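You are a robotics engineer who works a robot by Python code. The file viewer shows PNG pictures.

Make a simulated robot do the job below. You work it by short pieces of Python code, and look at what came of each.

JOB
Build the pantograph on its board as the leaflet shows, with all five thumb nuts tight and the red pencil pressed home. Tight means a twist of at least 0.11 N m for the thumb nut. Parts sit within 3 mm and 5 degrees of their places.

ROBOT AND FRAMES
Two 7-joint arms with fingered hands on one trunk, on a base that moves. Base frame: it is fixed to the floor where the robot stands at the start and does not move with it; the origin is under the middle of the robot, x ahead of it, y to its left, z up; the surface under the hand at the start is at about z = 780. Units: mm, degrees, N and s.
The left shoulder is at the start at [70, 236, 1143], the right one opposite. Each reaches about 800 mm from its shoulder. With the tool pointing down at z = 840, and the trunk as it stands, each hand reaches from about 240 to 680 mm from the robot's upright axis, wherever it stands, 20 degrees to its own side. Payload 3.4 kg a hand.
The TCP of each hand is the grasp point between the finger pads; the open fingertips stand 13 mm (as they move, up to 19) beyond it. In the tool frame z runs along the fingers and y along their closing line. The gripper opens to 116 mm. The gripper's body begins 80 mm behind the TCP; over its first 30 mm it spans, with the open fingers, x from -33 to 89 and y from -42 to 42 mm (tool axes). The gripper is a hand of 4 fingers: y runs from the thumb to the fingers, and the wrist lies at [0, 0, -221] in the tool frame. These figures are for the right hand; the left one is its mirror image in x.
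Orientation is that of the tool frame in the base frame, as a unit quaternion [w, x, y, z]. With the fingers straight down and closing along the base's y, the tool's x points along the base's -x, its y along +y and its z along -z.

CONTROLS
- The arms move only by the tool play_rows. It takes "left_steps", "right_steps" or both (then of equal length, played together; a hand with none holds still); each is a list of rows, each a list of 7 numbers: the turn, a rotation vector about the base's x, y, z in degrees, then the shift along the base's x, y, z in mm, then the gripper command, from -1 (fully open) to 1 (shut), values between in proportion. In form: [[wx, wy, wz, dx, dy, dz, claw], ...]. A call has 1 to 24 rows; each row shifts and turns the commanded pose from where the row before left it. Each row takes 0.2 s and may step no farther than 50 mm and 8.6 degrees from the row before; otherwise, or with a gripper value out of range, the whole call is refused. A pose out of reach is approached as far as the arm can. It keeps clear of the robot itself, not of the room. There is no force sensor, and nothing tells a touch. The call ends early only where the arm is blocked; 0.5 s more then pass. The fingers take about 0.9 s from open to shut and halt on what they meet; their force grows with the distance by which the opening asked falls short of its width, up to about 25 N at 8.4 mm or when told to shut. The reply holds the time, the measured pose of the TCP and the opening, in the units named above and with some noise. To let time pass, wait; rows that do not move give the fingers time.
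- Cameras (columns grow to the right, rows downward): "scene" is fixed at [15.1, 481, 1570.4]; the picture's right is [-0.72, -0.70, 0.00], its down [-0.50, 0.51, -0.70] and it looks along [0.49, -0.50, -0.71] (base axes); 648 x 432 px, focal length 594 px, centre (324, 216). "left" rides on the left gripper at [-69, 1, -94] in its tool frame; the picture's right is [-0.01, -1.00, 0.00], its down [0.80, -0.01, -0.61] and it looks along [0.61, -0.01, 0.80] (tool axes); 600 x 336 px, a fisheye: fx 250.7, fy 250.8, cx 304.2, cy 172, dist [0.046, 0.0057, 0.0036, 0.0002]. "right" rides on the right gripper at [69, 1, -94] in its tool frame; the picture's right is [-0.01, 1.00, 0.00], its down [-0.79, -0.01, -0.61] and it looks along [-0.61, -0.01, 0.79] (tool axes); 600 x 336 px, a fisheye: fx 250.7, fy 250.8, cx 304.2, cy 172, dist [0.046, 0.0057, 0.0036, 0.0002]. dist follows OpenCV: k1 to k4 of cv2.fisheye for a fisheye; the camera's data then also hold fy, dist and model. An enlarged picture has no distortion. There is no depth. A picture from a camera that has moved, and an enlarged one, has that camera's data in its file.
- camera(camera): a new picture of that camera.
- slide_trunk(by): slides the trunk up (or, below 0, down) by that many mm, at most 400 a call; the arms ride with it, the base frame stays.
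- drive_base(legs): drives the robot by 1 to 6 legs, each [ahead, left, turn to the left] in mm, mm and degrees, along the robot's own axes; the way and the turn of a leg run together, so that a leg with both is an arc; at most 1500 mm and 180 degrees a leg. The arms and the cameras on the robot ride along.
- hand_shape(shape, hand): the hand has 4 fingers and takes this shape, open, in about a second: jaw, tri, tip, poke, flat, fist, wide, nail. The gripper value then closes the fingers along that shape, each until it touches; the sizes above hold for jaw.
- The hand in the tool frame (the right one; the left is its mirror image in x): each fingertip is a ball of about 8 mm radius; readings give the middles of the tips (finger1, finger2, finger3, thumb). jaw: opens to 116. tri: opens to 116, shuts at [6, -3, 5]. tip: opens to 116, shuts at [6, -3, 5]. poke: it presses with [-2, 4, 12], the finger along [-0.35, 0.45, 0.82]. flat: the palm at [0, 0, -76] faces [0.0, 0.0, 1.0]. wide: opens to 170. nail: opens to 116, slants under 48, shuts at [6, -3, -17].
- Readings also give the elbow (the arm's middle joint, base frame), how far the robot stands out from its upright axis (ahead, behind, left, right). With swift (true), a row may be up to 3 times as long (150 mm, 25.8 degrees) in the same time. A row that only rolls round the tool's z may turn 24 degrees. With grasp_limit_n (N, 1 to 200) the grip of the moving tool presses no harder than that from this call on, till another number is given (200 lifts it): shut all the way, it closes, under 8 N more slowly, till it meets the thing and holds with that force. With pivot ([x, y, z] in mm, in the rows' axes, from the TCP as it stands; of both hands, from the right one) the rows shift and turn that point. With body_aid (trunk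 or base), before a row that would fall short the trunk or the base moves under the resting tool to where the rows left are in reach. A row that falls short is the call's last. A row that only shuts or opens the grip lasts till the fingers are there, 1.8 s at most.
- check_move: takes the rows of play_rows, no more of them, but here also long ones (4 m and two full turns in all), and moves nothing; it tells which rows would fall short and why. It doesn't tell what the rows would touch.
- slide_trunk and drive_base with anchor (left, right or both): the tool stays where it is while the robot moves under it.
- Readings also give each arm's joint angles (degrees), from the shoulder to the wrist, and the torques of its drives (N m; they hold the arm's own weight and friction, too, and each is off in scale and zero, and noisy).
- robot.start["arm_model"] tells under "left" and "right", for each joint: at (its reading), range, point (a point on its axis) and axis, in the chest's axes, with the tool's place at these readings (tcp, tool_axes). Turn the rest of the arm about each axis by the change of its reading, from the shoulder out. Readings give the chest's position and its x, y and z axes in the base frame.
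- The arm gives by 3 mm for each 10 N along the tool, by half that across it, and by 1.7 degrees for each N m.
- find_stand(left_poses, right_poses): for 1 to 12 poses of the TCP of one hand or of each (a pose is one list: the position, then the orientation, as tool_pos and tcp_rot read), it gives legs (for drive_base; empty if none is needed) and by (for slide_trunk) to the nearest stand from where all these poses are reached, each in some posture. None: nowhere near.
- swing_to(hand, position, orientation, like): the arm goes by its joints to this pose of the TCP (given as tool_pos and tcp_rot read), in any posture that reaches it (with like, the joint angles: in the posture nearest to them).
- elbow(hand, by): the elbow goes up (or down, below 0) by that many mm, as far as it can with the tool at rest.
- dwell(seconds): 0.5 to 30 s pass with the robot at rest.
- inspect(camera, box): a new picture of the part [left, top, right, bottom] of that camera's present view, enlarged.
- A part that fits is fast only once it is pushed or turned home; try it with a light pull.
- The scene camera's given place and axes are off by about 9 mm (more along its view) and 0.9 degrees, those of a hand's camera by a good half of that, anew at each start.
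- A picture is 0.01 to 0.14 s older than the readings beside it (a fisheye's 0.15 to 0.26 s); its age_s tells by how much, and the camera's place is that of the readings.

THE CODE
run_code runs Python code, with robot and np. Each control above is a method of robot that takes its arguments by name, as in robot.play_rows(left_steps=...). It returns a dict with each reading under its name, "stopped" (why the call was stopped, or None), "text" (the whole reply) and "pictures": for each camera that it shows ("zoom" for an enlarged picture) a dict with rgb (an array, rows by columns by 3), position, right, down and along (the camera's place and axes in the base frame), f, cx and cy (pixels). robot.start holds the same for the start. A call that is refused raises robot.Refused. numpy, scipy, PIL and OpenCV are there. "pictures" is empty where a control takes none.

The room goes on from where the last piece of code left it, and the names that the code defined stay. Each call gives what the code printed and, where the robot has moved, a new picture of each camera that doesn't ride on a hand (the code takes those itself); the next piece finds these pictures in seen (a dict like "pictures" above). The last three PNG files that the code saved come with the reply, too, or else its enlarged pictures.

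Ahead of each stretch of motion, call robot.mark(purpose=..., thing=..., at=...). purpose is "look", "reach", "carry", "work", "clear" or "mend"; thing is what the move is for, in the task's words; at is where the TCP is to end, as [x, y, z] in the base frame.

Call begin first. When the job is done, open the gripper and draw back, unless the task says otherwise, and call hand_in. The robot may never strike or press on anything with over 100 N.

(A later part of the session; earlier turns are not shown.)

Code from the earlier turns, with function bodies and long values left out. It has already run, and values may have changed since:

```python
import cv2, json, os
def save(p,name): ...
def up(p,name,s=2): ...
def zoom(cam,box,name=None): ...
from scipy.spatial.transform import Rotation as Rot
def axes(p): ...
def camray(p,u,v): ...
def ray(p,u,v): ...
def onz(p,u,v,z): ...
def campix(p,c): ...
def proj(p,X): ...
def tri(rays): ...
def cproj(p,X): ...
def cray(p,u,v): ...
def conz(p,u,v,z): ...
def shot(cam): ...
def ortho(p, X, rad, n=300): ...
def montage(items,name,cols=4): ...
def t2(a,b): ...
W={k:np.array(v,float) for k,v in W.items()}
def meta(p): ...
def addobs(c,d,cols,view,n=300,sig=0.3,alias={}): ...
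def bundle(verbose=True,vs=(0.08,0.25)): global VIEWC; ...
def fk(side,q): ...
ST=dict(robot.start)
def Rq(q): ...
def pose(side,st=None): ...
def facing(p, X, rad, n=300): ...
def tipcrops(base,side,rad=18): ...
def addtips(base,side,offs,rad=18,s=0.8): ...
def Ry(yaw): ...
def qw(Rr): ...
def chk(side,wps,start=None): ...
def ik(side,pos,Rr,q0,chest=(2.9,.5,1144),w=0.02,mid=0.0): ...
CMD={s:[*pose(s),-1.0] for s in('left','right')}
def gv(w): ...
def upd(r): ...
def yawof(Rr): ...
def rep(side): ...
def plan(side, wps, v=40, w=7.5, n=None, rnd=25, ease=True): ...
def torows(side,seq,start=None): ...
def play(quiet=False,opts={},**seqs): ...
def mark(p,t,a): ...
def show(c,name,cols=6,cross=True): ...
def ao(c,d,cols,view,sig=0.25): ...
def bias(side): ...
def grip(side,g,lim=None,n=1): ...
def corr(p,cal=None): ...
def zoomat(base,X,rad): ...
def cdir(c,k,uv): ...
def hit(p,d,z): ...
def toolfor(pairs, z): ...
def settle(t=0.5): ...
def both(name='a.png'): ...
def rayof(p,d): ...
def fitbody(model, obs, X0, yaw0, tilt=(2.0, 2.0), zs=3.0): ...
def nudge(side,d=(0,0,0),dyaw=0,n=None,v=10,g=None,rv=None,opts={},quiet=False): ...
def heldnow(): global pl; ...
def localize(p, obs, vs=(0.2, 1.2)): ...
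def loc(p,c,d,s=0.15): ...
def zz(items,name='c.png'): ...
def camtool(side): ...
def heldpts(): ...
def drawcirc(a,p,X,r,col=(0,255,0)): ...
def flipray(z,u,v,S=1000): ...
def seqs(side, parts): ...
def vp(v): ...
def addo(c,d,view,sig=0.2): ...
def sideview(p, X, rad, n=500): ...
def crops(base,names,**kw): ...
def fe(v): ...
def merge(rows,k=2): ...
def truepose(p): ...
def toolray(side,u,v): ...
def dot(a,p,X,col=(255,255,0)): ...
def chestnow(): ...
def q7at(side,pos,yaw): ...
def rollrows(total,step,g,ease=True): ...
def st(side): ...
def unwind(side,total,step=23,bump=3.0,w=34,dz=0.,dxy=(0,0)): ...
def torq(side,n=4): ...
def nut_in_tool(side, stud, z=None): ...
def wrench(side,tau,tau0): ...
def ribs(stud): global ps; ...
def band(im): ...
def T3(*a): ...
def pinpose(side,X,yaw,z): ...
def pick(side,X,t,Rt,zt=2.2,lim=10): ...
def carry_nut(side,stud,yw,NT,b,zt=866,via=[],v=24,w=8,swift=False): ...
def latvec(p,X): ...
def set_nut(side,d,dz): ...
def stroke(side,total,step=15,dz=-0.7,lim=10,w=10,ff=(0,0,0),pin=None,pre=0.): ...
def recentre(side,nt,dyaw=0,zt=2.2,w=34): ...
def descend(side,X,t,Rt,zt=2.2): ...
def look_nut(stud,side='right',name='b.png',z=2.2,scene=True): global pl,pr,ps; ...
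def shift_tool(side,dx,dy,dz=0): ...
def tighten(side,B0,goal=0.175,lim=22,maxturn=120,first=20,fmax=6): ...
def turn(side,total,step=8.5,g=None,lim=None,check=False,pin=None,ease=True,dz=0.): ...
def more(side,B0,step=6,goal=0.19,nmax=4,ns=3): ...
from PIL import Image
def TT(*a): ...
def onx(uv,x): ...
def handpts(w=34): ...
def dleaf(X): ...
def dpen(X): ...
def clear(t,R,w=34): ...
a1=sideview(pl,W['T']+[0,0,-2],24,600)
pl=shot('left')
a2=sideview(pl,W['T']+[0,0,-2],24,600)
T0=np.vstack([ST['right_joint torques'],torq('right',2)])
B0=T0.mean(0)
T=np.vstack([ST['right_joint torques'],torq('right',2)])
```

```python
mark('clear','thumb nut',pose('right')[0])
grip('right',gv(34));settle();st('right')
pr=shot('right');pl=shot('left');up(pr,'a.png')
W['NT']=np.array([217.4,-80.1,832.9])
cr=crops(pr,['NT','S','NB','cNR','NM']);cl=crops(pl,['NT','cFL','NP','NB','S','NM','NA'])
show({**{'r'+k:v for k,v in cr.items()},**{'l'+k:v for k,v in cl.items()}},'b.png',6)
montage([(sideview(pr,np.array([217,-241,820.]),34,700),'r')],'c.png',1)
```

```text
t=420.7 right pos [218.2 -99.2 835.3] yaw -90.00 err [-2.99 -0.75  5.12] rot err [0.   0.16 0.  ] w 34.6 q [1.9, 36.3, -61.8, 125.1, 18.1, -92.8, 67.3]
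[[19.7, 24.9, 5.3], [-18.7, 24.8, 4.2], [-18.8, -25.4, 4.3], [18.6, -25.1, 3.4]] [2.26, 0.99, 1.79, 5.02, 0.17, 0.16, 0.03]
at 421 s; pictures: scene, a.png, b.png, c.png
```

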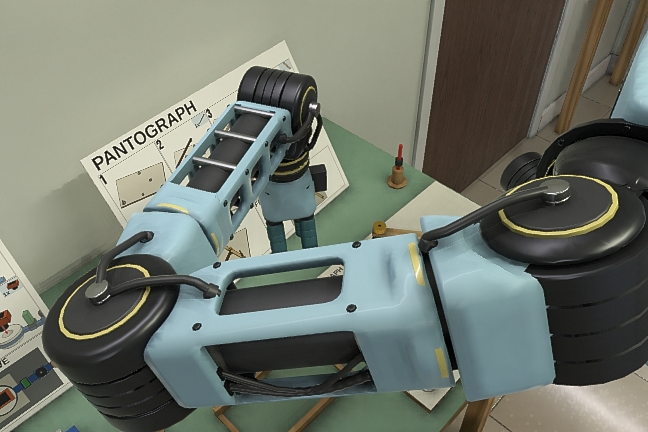

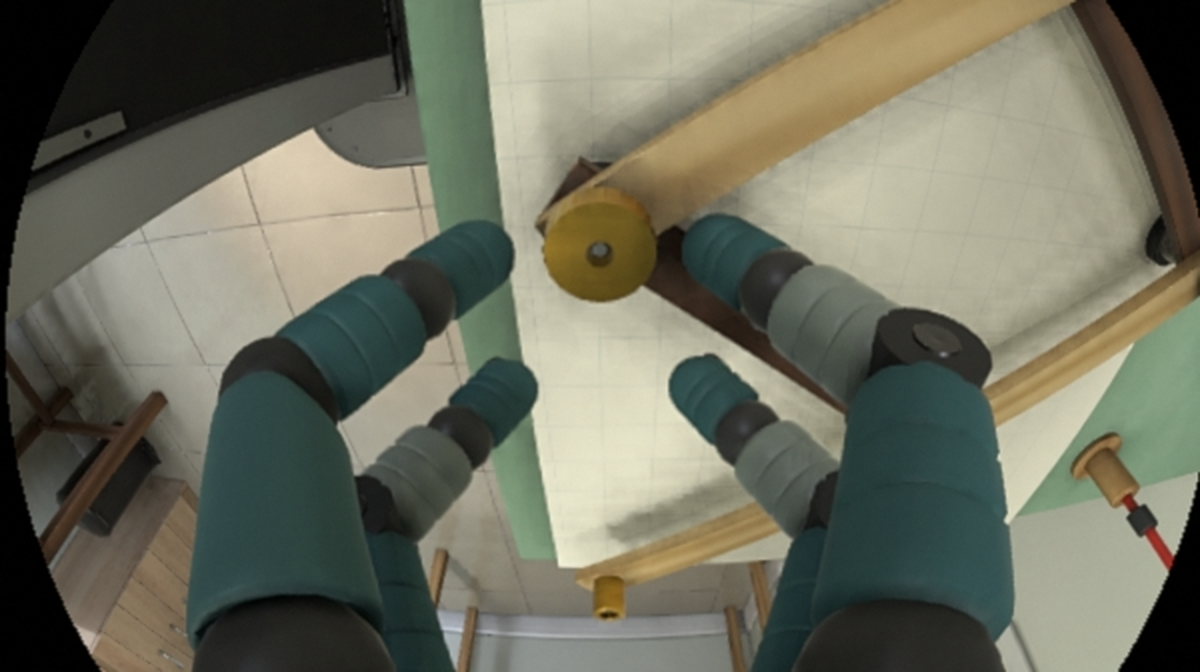

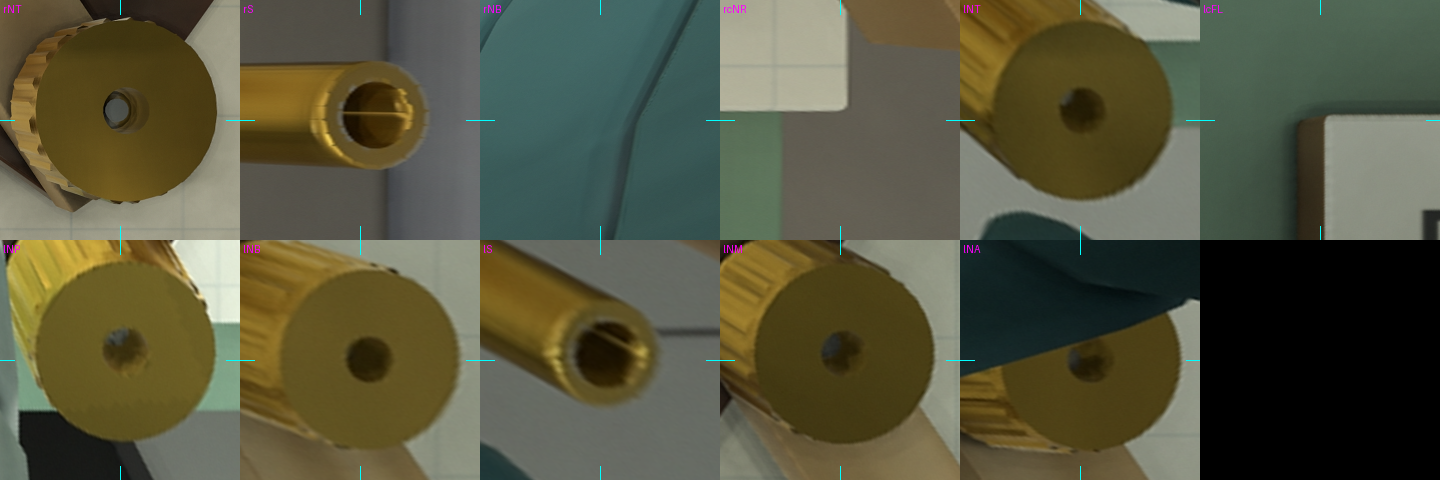

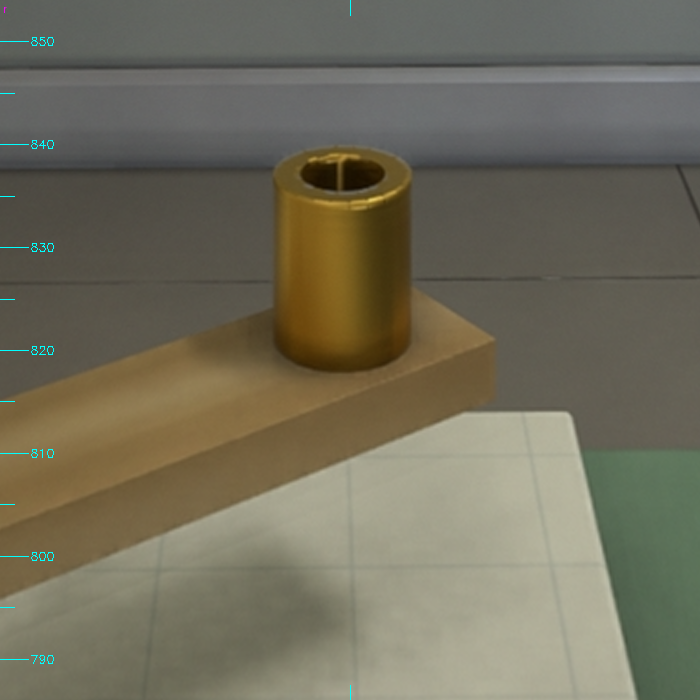

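```python
loc(pl,cl,dict(cFL=(1324,114),NP=(125.5,351)))
for k,uv in dict(NT=(1082,110),NB=(369,359),NM=(844,353),NA=(1091,360)).items():
    W[k]=hit(pl,cdir(cl,k,uv),832.9);print(k,W[k])
loc(pr,cr,dict(NT=(126,110),cNR=(848,111)));truepose(pr)
S=T3((pl,cl,'S',(606,354)),(pr,cr,'S',(375,115)));print(hit(pl,cdir(cl,'S',(606,354)),836.5),hit(pr,cdir(cr,'S',(375,115)),836.5))
ch=chestnow();print(ch)
for dz in(0,45,90,130):
  for yaw in(-140,-90,-40,0,50):
    o=[]
    for X,z in((W['S'],850),(W['S'],903),(W['pen'],840)):
        p=pinpose('right',X,yaw,z)
        q,e=ik('right',p,Ry(yaw),np.array([20,30,-70,115,25,-90,-yaw-30]),chest=np.array(ch)+[0,0,dz]);o+=[np.round(q).astype(int).tolist(),round(float(e),1)]
    print(dz,yaw,*o)
```

```text
view [-0.   -0.1   0.02 -0.49  0.02 -0.26] res [0.   0.01]
NT [217.41 -79.81 832.9 ]
NB [ 331.6  -161.36  832.9 ]
NM [332.65  -0.47 832.9 ]
NA [447.16 -81.52 832.9 ]
view [-0.01 -0.02 -0.05 -1.18 -0.84 -0.5 ] res [0.04 0.01]
right true [217.21 -99.95 834.76] true-cmd [-3.98 -1.5   4.57] [0.19 0.25 0.12] true-read [-1.09 -0.75 -0.54]
S [ 216.64 -240.72  836.7 ] [0.08 0.08]
[ 216.54 -240.91  836.5 ] [ 216.61 -241.4   836.5 ]
[   3.5   -0.3 1303.5]
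0 -140 [11, 77, -70, 137, 33, -65, 120] 0.0 [28, 83, -80, 144, 43, -68, 119] 8.7 [39, 32, -51, 70, 49, -82, 77] 0.0
0 -90 [12, 77, -69, 135, 36, -65, 67] 0.0 [20, 84, -70, 144, 44, -68, 68] 1.3 [41, 30, -50, 65, 49, -81, 23] 0.0
0 -40 [12, 74, -67, 133, 38, -67, 16] 0.0 [18, 81, -65, 142, 45, -71, 17] 0.0 [44, 26, -51, 59, 48, -80, -28] 0.0
0 0 [12, 71, -65, 133, 38, -70, -24] 0.0 [17, 77, -63, 142, 45, -74, -23] 0.0 [45, 24, -51, 57, 48, -80, -68] 0.0
0 50 [11, 68, -66, 134, 35, -73, -72] 0.0 [15, 74, -63, 143, 42, -78, -71] 0.0 [44, 24, -52, 60, 47, -81, -115] 0.0
45 -140 [7, 71, -71, 128, 29, -62, 118] 0.0 [11, 78, -70, 138, 34, -66, 120] 0.0 [38, 27, -52, 60, 48, -75, 73] 0.0
45 -90 [9, 71, -69, 126, 32, -62, 66] 0.0 [13, 78, -69, 136, 37, -65, 67] 0.0 [41, 25, -52, 54, 48, -74, 20] 0.0
45 -40 [9, 68, -68, 124, 34, -64, 14] 0.0 [13, 75, -66, 135, 39, -68, 16] 0.0 [44, 21, -52, 46, 48, -72, -33] 0.0
45 0 [9, 66, -67, 124, 34, -66, -26] 0.0 [13, 72, -65, 134, 39, -71, -24] 0.0 [45, 18, -52, 44, 47, -72, -72] 0.0
45 50 [9, 63, -67, 125, 31, -68, -74] 0.0 [12, 69, -65, 135, 36, -74, -72] 0.0 [44, 19, -53, 47, 46, -73, -119] 0.0
90 -140 [5, 64, -71, 118, 27, -58, 116] 0.0 [8, 72, -71, 129, 30, -63, 119] 0.0 [39, 21, -53, 45, 47, -67, 68] 0.0
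90 -90 [6, 65, -70, 116, 30, -58, 64] 0.0 [9, 72, -69, 128, 33, -62, 66] 0.0 [42, 17, -52, 36, 47, -65, 13] 0.1
90 -40 [7, 62, -68, 115, 31, -60, 12] 0.0 [10, 69, -67, 126, 35, -65, 14] 0.0 [48, 10, -51, 21, 47, -61, -42] 0.2
90 0 [8, 60, -68, 114, 31, -62, -28] 0.0 [10, 67, -66, 125, 34, -67, -26] 0.0 [51, 5, -50, 13, 47, -59, -84] 1.3
90 50 [7, 58, -68, 115, 29, -64, -76] 0.0 [9, 64, -67, 126, 32, -69, -74] 0.0 [47, 9, -52, 24, 46, -62, -128] 0.1
130 -140 [4, 59, -71, 108, 25, -54, 114] 0.0 [6, 66, -71, 121, 27, -59, 117] 0.0 [44, 8, -51, 18, 47, -55, 57] 0.3
130 -90 [5, 59, -70, 107, 28, -54, 62] 0.0 [7, 66, -70, 119, 30, -59, 64] 0.0 [46, 6, -48, 12, 46, -52, 3] 7.8
130 -40 [6, 57, -69, 105, 29, -56, 10] 0.0 [8, 64, -68, 118, 32, -61, 12] 0.0 [47, 5, -47, 12, 45, -51, -46] 15.8
130 0 [7, 54, -68, 105, 29, -58, -30] 0.0 [8, 62, -67, 117, 32, -63, -27] 0.0 [47, 4, -47, 12, 44, -51, -85] 18.3
130 50 [6, 53, -69, 105, 27, -59, -78] 0.0 [7, 60, -68, 118, 29, -65, -76] 0.0 [47, 3, -48, 12, 44, -51, -133] 14.6
at 421 s; pictures: none, as the robot has not moved
```

```python
W['S']=np.array([216.6,-240.9,836.6])
yw=-90;b=np.array([-3,-2.5,3.5]);c=CMD['right'][0]
tg=pinpose('right',W['pen'],yw,853)
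s=seqs('right',[([(c+[0,0,22],None,None)],dict(n=2)),([(np.r_[c[:2]+[14,-7],872],None,None),(np.r_[(tg-b)[:2]+[-45,12],905],yw,None),(np.r_[(tg-b)[:2],900],yw,None),(tg-b,yw,None)],dict(v=34,w=7,rnd=18))])
ck=robot.check_move(right_steps=torows('right',s))['text'];print(len(s),ck[:30])
cc=np.array([clear(p+b,R) for p,R,g in s]);print(np.round(cc[:,2],1),cc[:,0].min())
if ck.startswith('every') and cc[:,2].min()>7:
    mark('reach','red pencil',tg)
    play(quiet=True,right=s);settle();rep('right');st('right')
    pr=shot('right');ps=shot('scene');up(pr,'a.png')
    cr=crops(pr,['pen','cFR']);cs=crops(ps,['pen']);show({**cr,'s':cs['pen']},'b.png',3)
    montage([(sideview(pr,np.r_[W['pen'][:2],845],36,600),'r'),(sideview(ps,np.r_[W['pen'][:2],845],36,600),'s')],'c.png',2)
```

```text
16 every row is in reach
right fi
[269.1 270.7 261.5 237.  205.7 174.9 144.8 116.1  89.9  67.5  46.9  28.8  18.   15.3  13.5  10.7] 86.95185666263058
t=425.5 right pos [ 528.4 -254.5  855.7] yaw -90.00 err [-3.15 -2.51  6.2 ] rot err [-0.    0.16 -0.  ] w 35.4 q [37.5, 28.8, -42.2, 69.2, 44.1, -86.3, 22.3]
[[19.7, 24.9, 5.3], [-18.7, 24.8, 4.2], [-18.8, -25.4, 4.3], [18.6, -25.1, 3.4]] [10.47, 2.39, 4.43, 3.86, 0.11, 0.21, 0.0]
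at 426 s; pictures: scene, a.png, b.png, c.png
```

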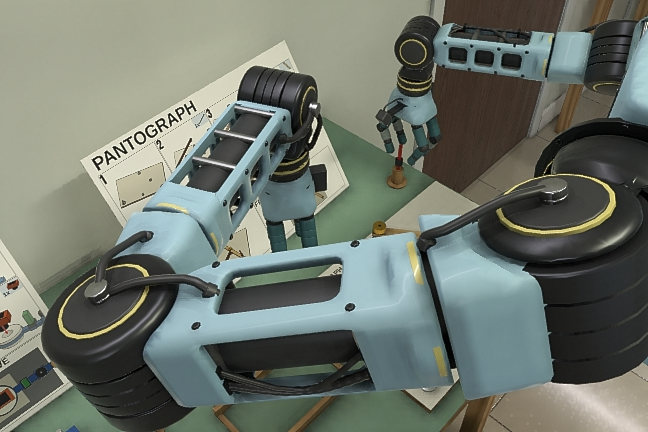

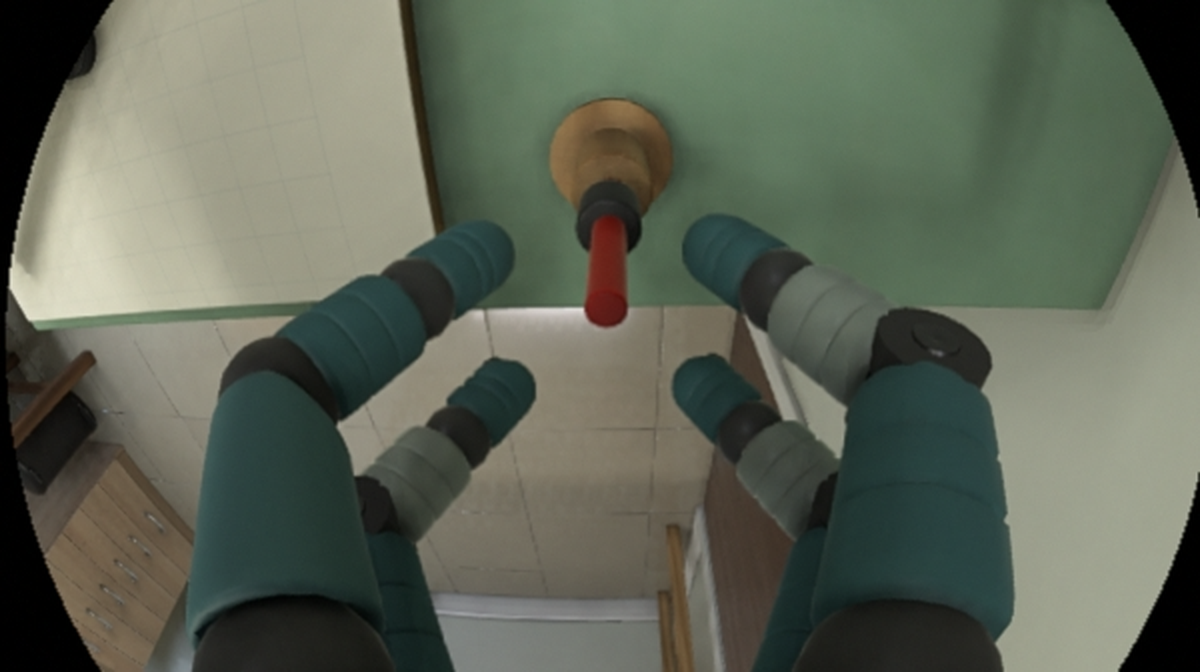

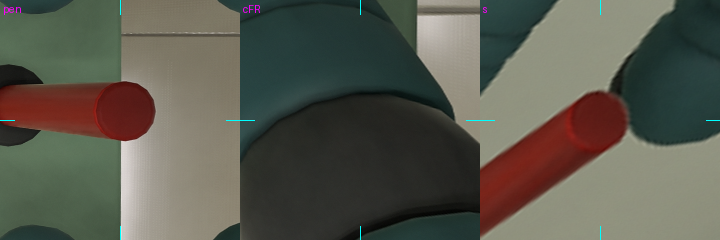

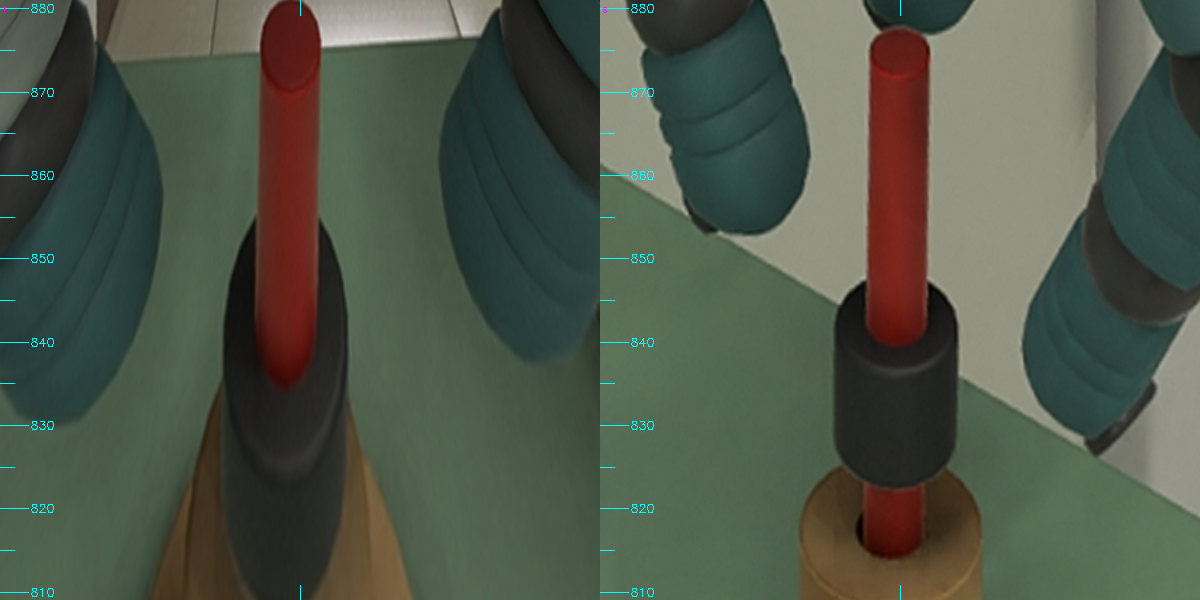

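```python
W['col']=np.array([529.0,-235.35,842.5]);cr.update(crops(pr,['col']));cs.update(crops(ps,['col']))
show({'r':cr['col'],'s':cs['col']},'b.png',2)
loc(pr,cr,dict(pen=(125.5,111)));t,Rt=truepose(pr)
want=np.array([529.1,-235.35,836.0])-Rt.apply([18.8,0,4.0]);d=want-t;print(want,d)
if np.hypot(*d[:2])<3:
    c=CMD['right'][0];mark('reach','red pencil',want)
    s=seqs('right',[([(c+d*[1,1,.4],None,None)],dict(n=1)),([(c+d,None,gv(26))],dict(n=2))])
    play(quiet=True,right=s);settle();rep('right');st('right')
    pr=shot('right');ps=shot('scene')
    montage([(cv2.resize(nut_in_tool('right','T',z=-2.5),(600,600)),'own z=-2.5'),(sideview(ps,np.r_[W['pen'][:2],845],36,600),'s')],'c.png',2)
```

```text
view [ 0.02 -0.04 -0.   -1.05 -0.53 -0.05] res [0.02]
right true [ 527.01 -255.39  856.42] true-cmd [-4.54 -3.39  6.92] [ 0.24  0.2  -0.04] true-read [-1.39 -0.89  0.72]
[ 529.1  -254.17  839.92] [  2.09   1.22 -16.5 ]
t=427.2 right pos [ 529.2 -253.4  838.4] yaw -90.00 err [-4.44 -2.63  5.4 ] rot err [-0.    0.16 -0.  ] w 26.7 q [37.8, 26.8, -42.9, 64.5, 43.2, -83.3, 20.9]
[[19.1, 22.3, 4.9], [-20.0, 20.8, 4.8], [-19.2, -20.4, 5.1], [18.6, -20.7, 4.2]] [11.08, 2.35, 4.16, 4.1, 0.07, 0.17, 0.02]
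at 427 s; pictures: scene, b.png, c.png
```

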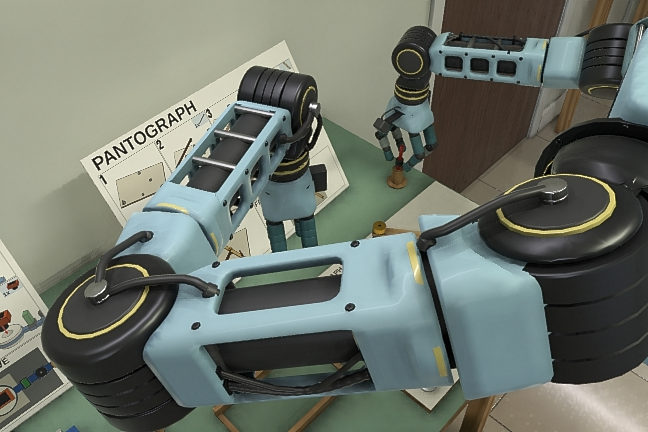

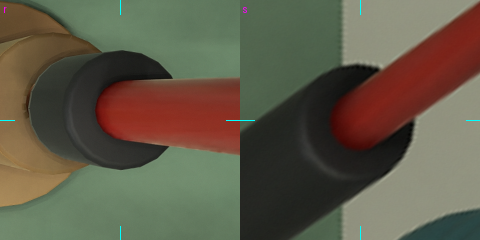

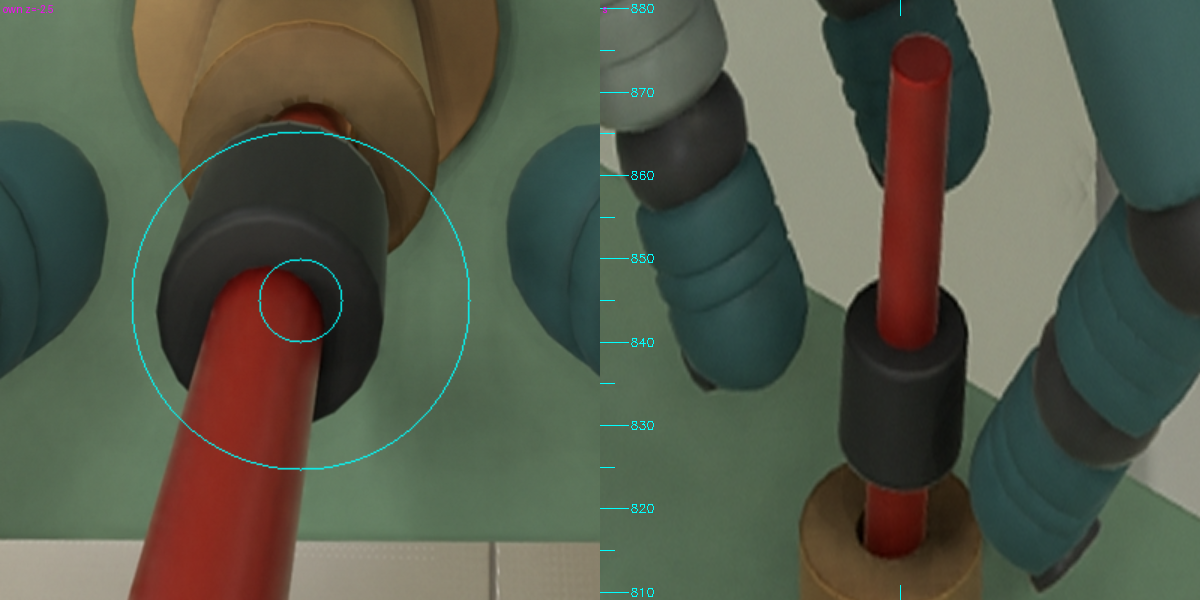

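```python
mark('reach','red pencil',pose('right')[0])
grip('right',gv(3),14);settle();st('right')
pr=shot('right');ps=shot('scene')
montage([(cv2.resize(nut_in_tool('right','T',z=-3),(600,600)),'own z=-3'),(sideview(ps,np.r_[W['pen'][:2],835],46,600),'s'),(sideview(pr,np.r_[W['pen'][:2],835],46,600),'r')],'c.png',3)
```

```text
t=428.6 right pos [ 529.3 -253.5  838.4] yaw -90.00 err [-4.34 -2.73  5.4 ] rot err [-0.    0.16 -0.  ] w 10.6 q [37.8, 26.8, -42.9, 64.5, 43.2, -83.3, 20.9]
[[18.5, 13.1, 4.2], [-18.7, 5.9, 2.3], [-18.8, -5.0, 1.7], [19.1, -12.6, 4.0]] [11.09, 2.17, 4.14, 3.84, 0.1, 0.08, 0.05]
at 429 s; pictures: scene, c.png
```

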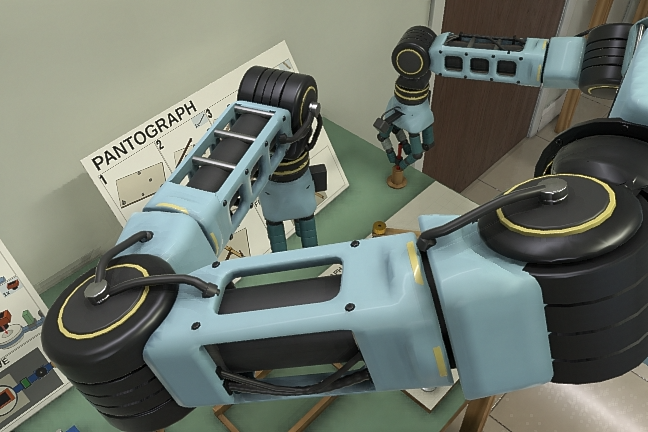

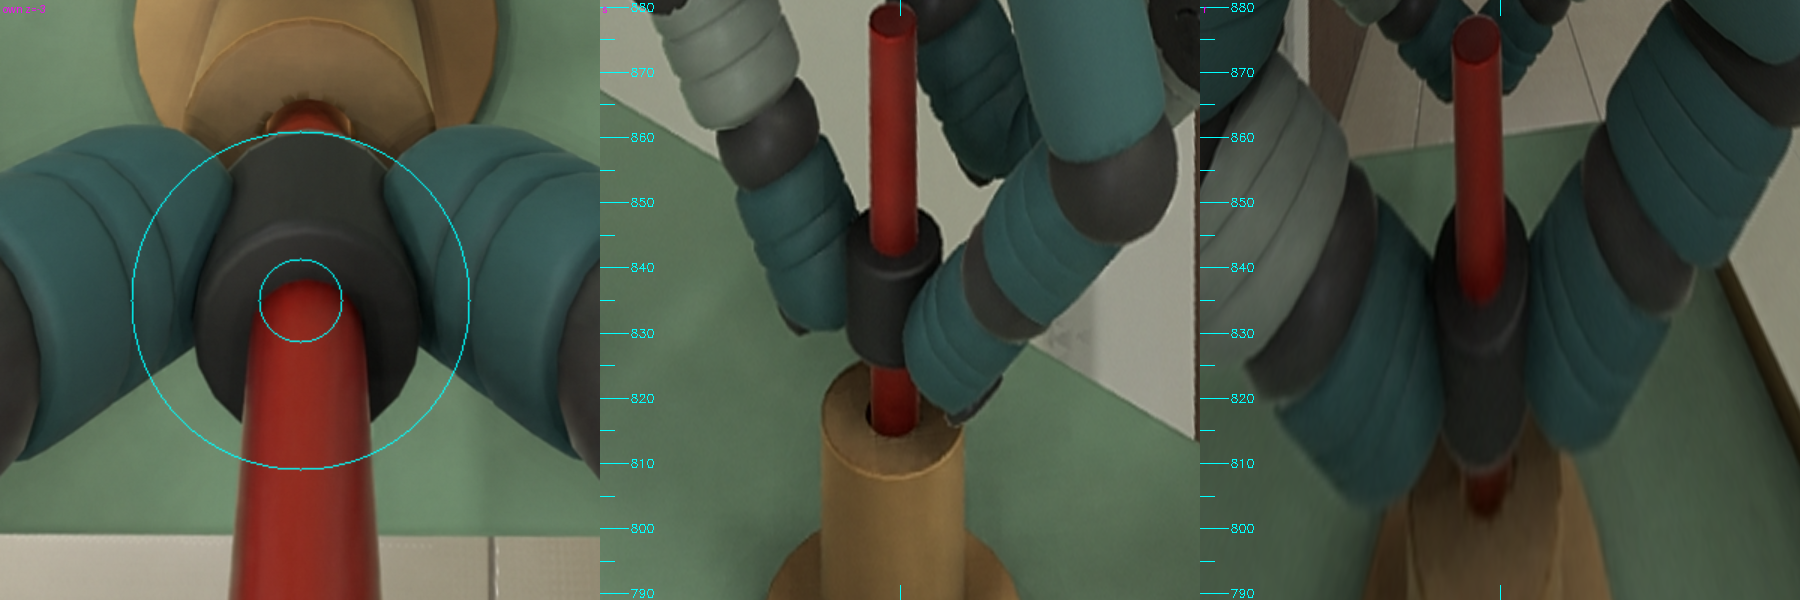

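```python
mark('carry','red pencil',pose('right')[0]+[0,0,42])
nudge('right',(0,0,42),n=6,quiet=True);settle();rep('right');st('right')
pr=shot('right');ps=shot('scene')
t_,Rr=pose('right');Xp=t_+Rr.apply([18.5,0,8])
montage([(sideview(ps,Xp,62,900),'s'),(sideview(pr,Xp,62,900),'r')],'c.png',2)
```

```text
t=431.2 right pos [ 530.4 -253.   878.8] yaw -90.00 err [-3.24 -2.23  3.8 ] rot err [-0.    0.16 -0.  ] w 10.1 q [38.8, 29.3, -41.2, 71.8, 44.5, -89.8, 23.2]
[[18.5, 13.1, 4.2], [-18.7, 5.9, 2.3], [-18.8, -5.0, 1.7], [19.1, -12.6, 4.0]] [11.2, 1.78, 4.3, 3.72, 0.12, 0.14, 0.1]
at 431 s; pictures: scene, c.png
```

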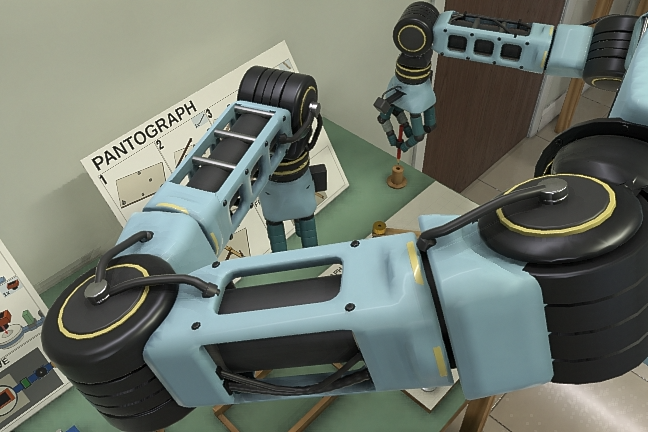

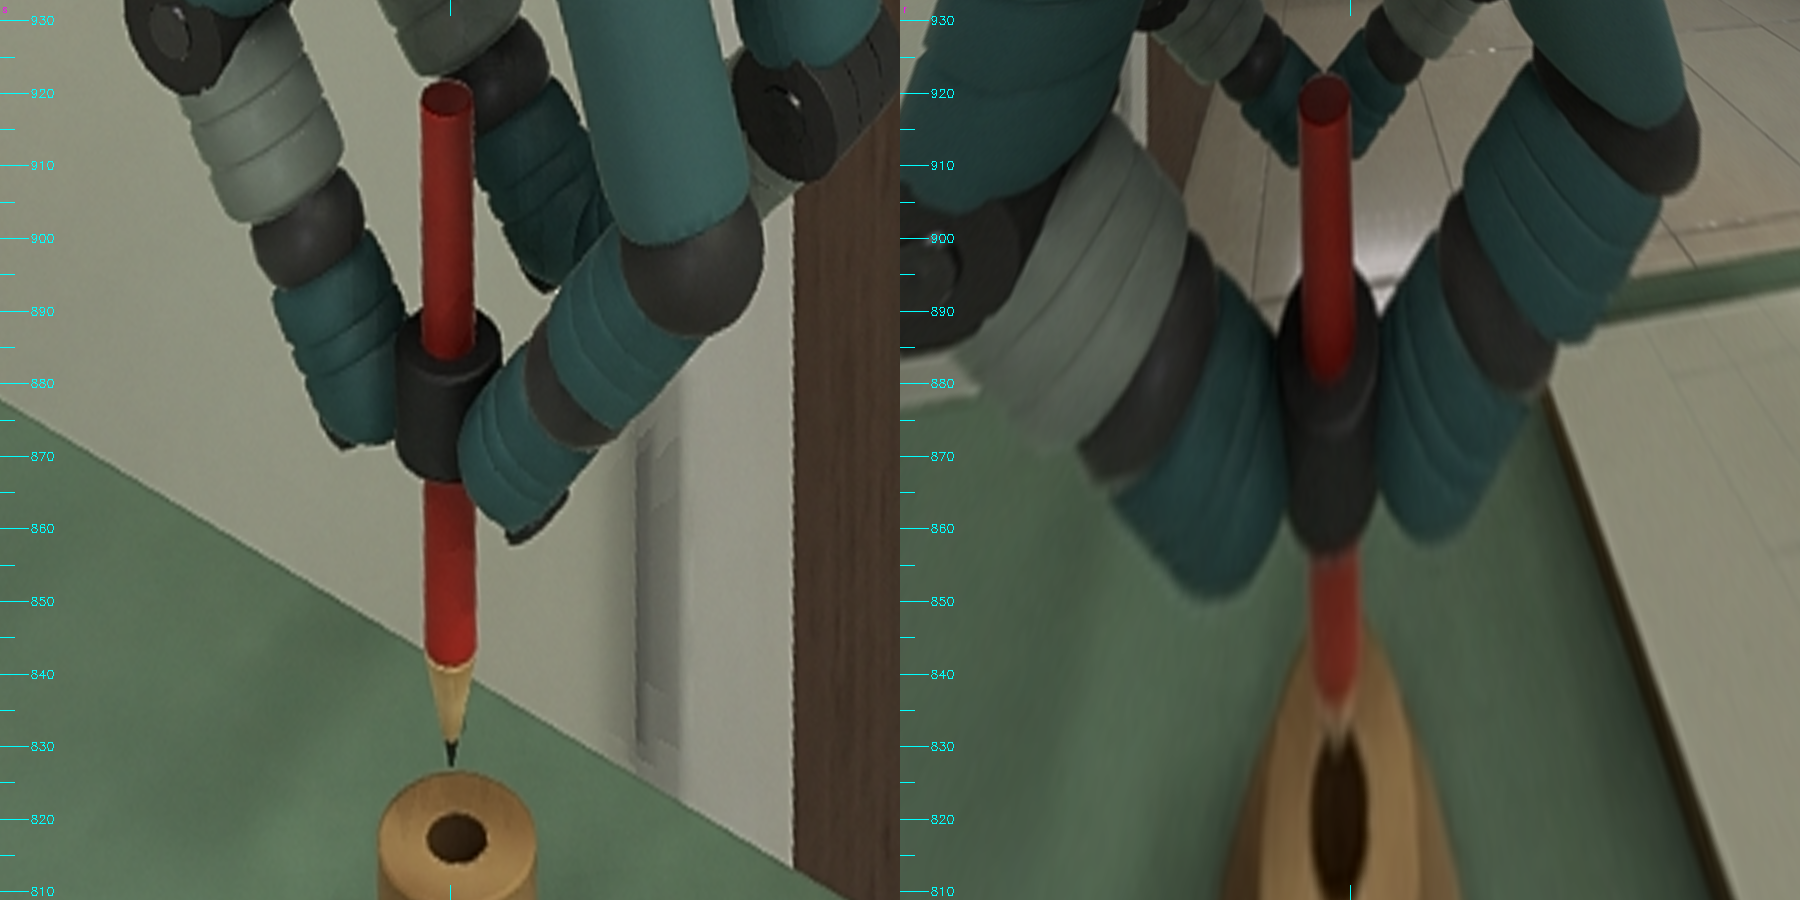

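```python
oc,Ac=camtool('right')
def svdir(p,X,rad,n,uv):
    o,A=corr(p);d=(X-o)*[1,1,0];d/=np.linalg.norm(d);r=np.cross(d,[0,0,1.]);G=X+r*((uv[0]%n)-n/2)*2*rad/n-np.array([0,0,1.])*((uv[1]%n)-n/2)*2*rad/n
    v=(G-o)@A;return v/np.linalg.norm(v)
def intool(dc,z): d=Ac@dc;return oc+d*(z-oc[2])/d[2]
TOP=intool(svdir(pr,Xp,62,900,(1324,100)),53.3-92);TIP=intool(svdir(pr,Xp,62,900,(1337,752)),53.3);print(TOP,TIP)
mark('carry','red pencil',pose('right')[0]+[0,0,60])
r=upd(robot.slide_trunk(by=60));print(r['stopped'])
for s_ in CMD: CMD[s_][0]=CMD[s_][0]+[0,0,60]
R2=Rot.from_rotvec(np.radians([-0.8,-1.1,0]))*Ry(-90);b=np.array([-4,-2,4.])
TIPm=np.array([19.0,TIP[1],53.3])
tg=W['S']+[0,0,9]-R2.apply(TIPm);c=CMD['right'][0];print(tg)
s=plan('right',[(np.r_[(tg-b)[:2]+[14,0],916],R2,None),(tg-b,None,None)],v=30,w=7,rnd=14)
ck=robot.check_move(right_steps=torows('right',s))['text'];print(len(s),ck[:300])
if ck.startswith('every'):
    mark('carry','red pencil',tg)
    play(quiet=True,right=s);settle();rep('right');st('right')
    pr=shot('right');pl=shot('left');up(pl,'a.png')
    Xs=W['S']+[0,0,20]
    montage([(sideview(pl,W['S']+[0,0,30],75,900),'l'),(sideview(pr,W['S']+[0,0,30],75,900),'r')],'c.png',2)
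```

```text
[ 18.3    1.21 -38.7 ] [18.1  -0.36 53.3 ]
None
[ 215.94 -259.15  899.16]
13 every row is in reach
right fingertips at the last pose, as now bent (base frame): [[231.0, -240.0, 896.0], [223.0, -278.0, 898.0], [212.0, -278.0, 898.0], [206.0, -240.0, 895.0]]
t=436.2 right pos [ 217.9 -258.9  899. ] yaw -90.01 err [-2.04 -1.75  3.84] rot err [-0.01  0.13 -0.  ] w 9.2 q [-17.8, 69.2, -38.7, 133.7, 30.9, -70.1, 59.6]
[[19.1, 12.2, 3.8], [-18.7, 5.9, 2.3], [-18.8, -5.0, 1.7], [19.1, -12.6, 4.0]] [1.69, 5.23, 3.12, 4.38, 0.08, 0.2, 0.03]
at 436 s; pictures: scene, a.png, c.png
```

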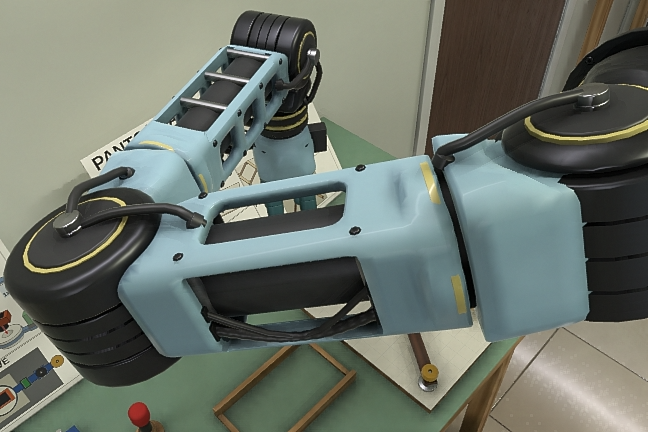

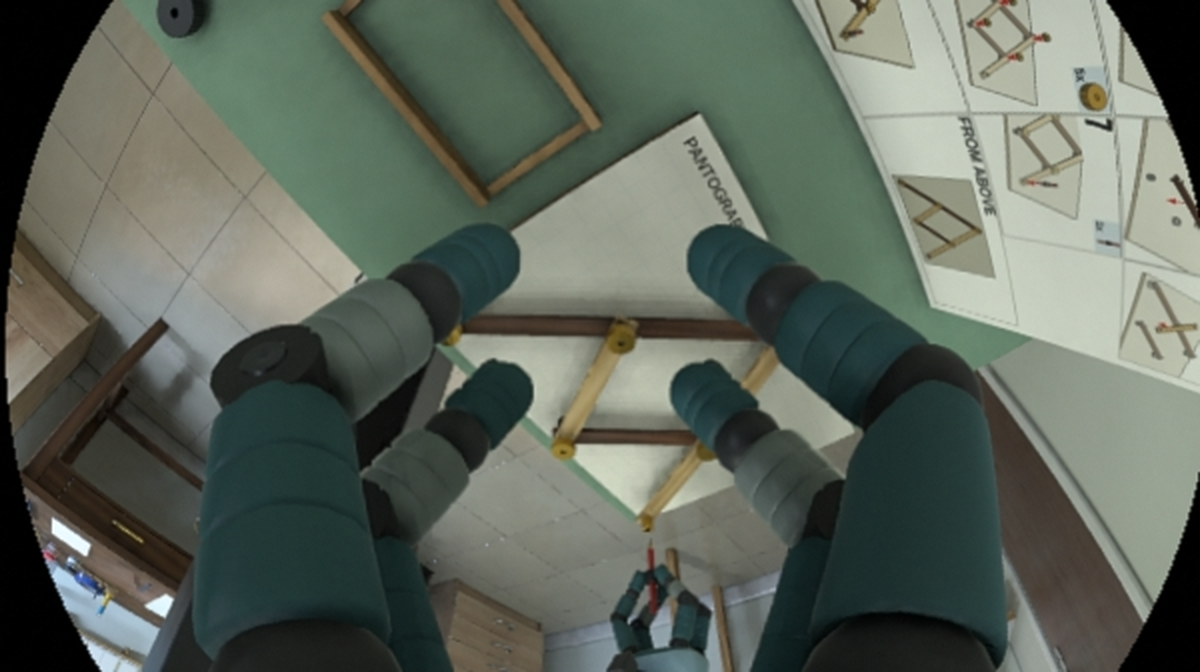

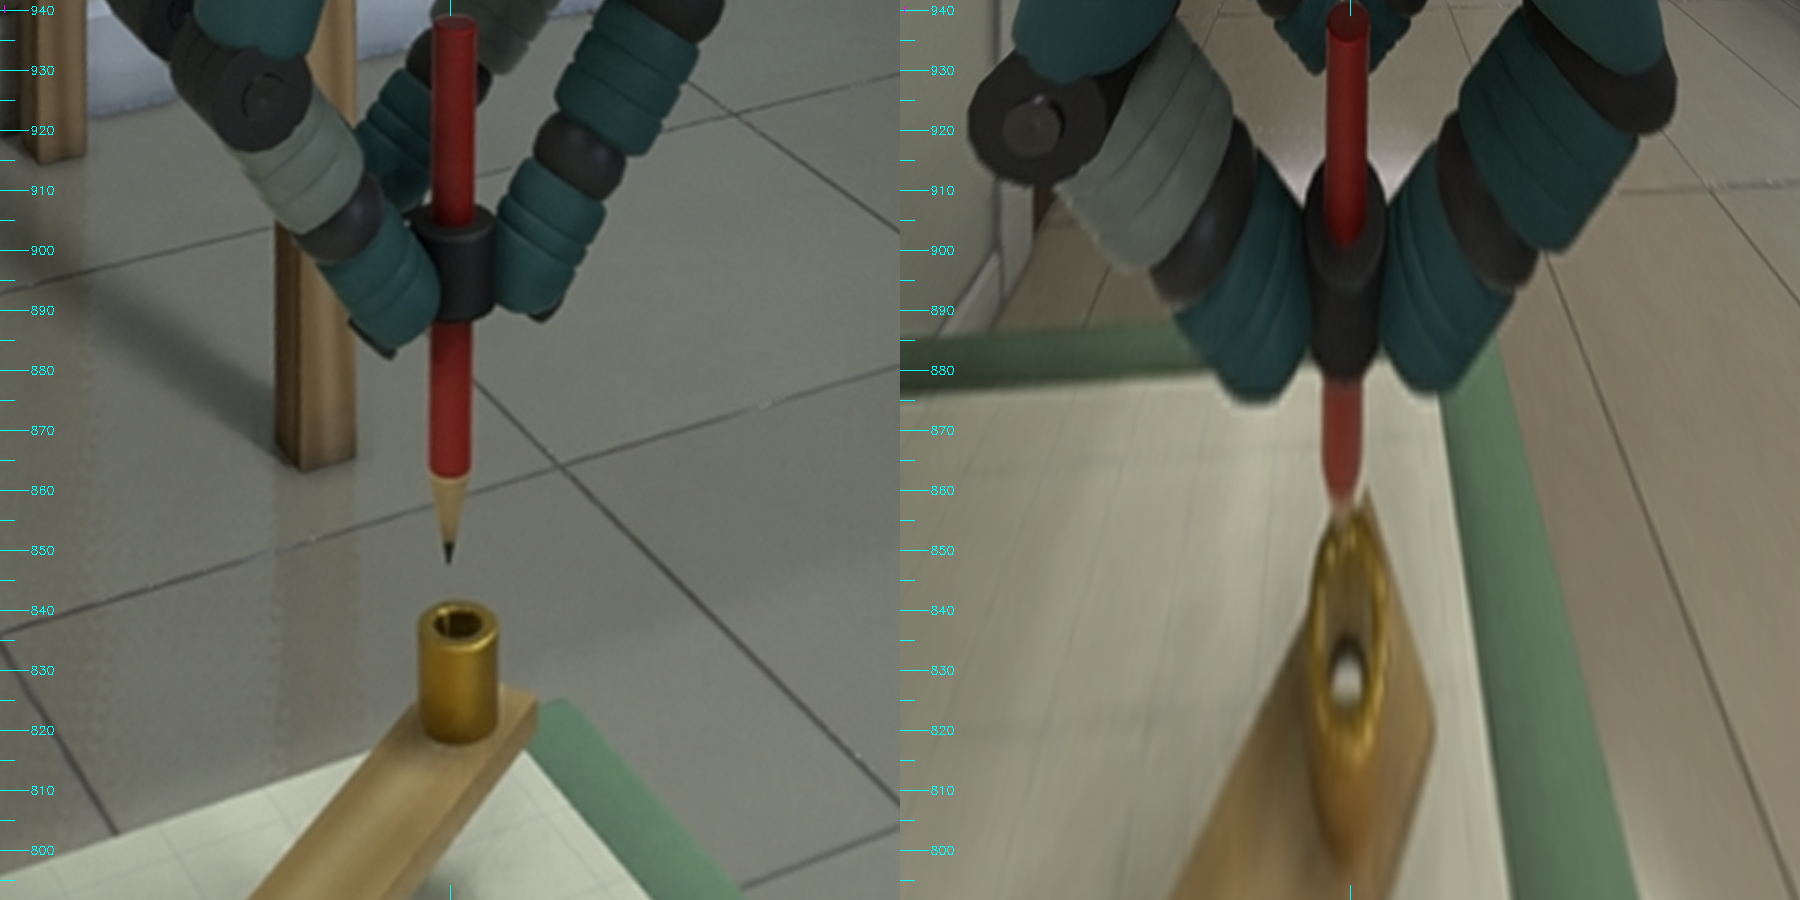

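```python
W['tip']=np.array([217.9,-241.8,846.])
cr=crops(pr,['S','tip','cNR'],rad=10,n=400);cl=crops(pl,['S','tip'],rad=10,n=400)
show({**{'r'+k:v for k,v in cr.items()},**{'l'+k:v for k,v in cl.items()}},'b.png',3)
z=zoomat(pr,W['S'],20);Image.fromarray(np.asarray(z['rgb']).astype(np.uint8)).save('a.png')
```

```text
at 436 s; pictures: b.png, a.png
```

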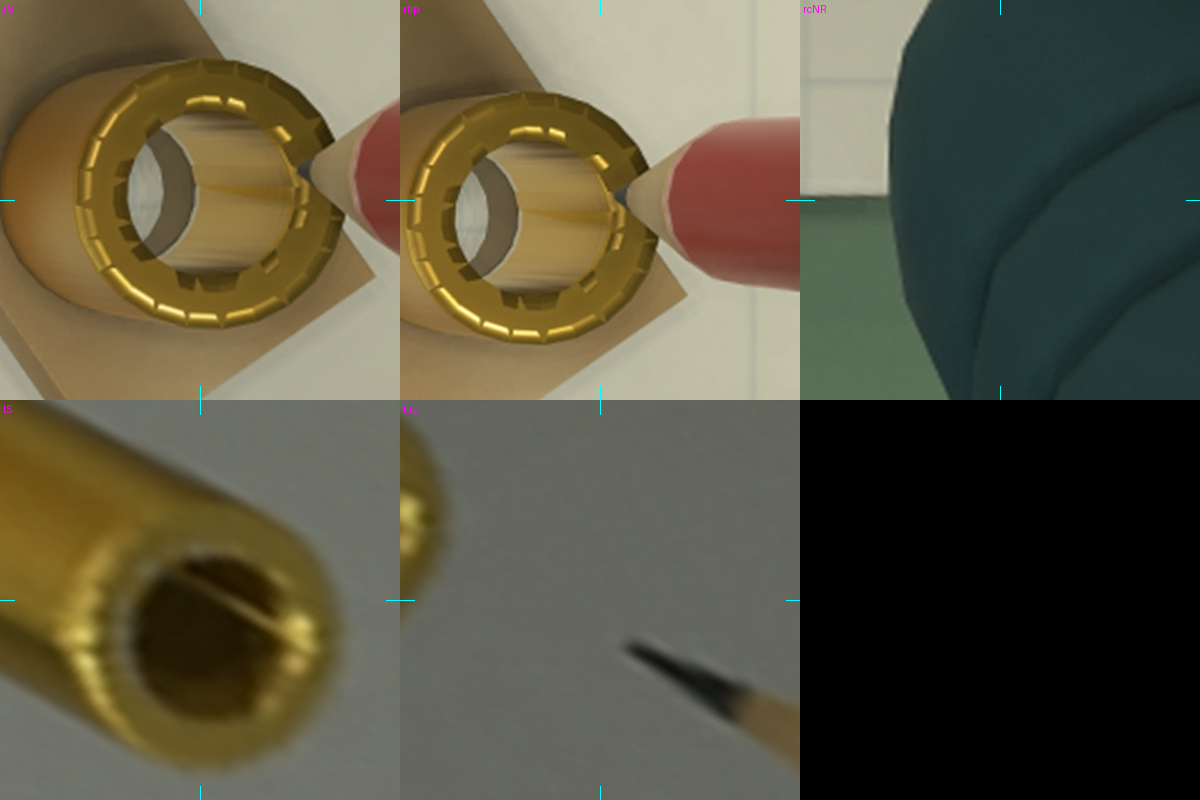

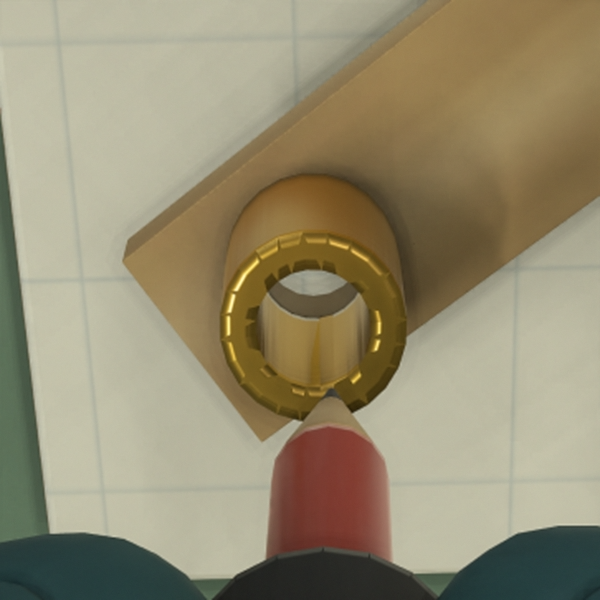

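```python
loc(pl,cl,dict(S=(208,638)));loc(pr,cr,dict(S=(210,193)))
Xt=T3((pl,cl,'tip',(625,645)),(pr,cr,'tip',(613,197)));d=W['S']-Xt;print(d)
if np.hypot(*d[:2])<3:
    dd=np.r_[d[:2]+[-0.2,0],d[2]-21];c=CMD['right'][0];mark('carry','red pencil',pose('right')[0]+dd)
    s=seqs('right',[([(c+dd*[1,1,.2],None,None)],dict(n=1)),([(c+dd,None,None)],dict(n=5))])
    play(quiet=True,right=s);settle();rep('right');st('right')
    pr=shot('right');pl=shot('left')
    z=zoomat(pr,W['S'],20)
    montage([(sideview(pl,W['S']+[0,0,15],65,900),'l'),(cv2.resize(np.asarray(z['rgb']).astype(np.uint8),(900,900)),'r')],'c.png',2)
```

```text
view [ 0.05  0.1  -0.04  0.37 -0.18  0.04] res [0.01]
view [ 0.03 -0.02 -0.01 -0.29 -0.36 -0.14] res [0.01]
tip [ 217.8  -241.88  846.43] [0.12 0.12]
[-1.2   0.98 -9.83]
t=438.5 right pos [ 216.5 -257.6  870.4] yaw -90.01 err [-2.03 -1.43  6.07] rot err [-0.01  0.13 -0.  ] w 9.1 q [-17.5, 64.7, -41.1, 127.9, 27.8, -68.1, 57.5]
[[19.1, 12.2, 3.8], [-18.7, 5.9, 2.3], [-18.8, -5.0, 1.7], [19.1, -12.6, 4.0]] [1.15, 5.48, 2.68, 4.42, 0.1, 0.26, -0.03]
at 438 s; pictures: scene, c.png
```

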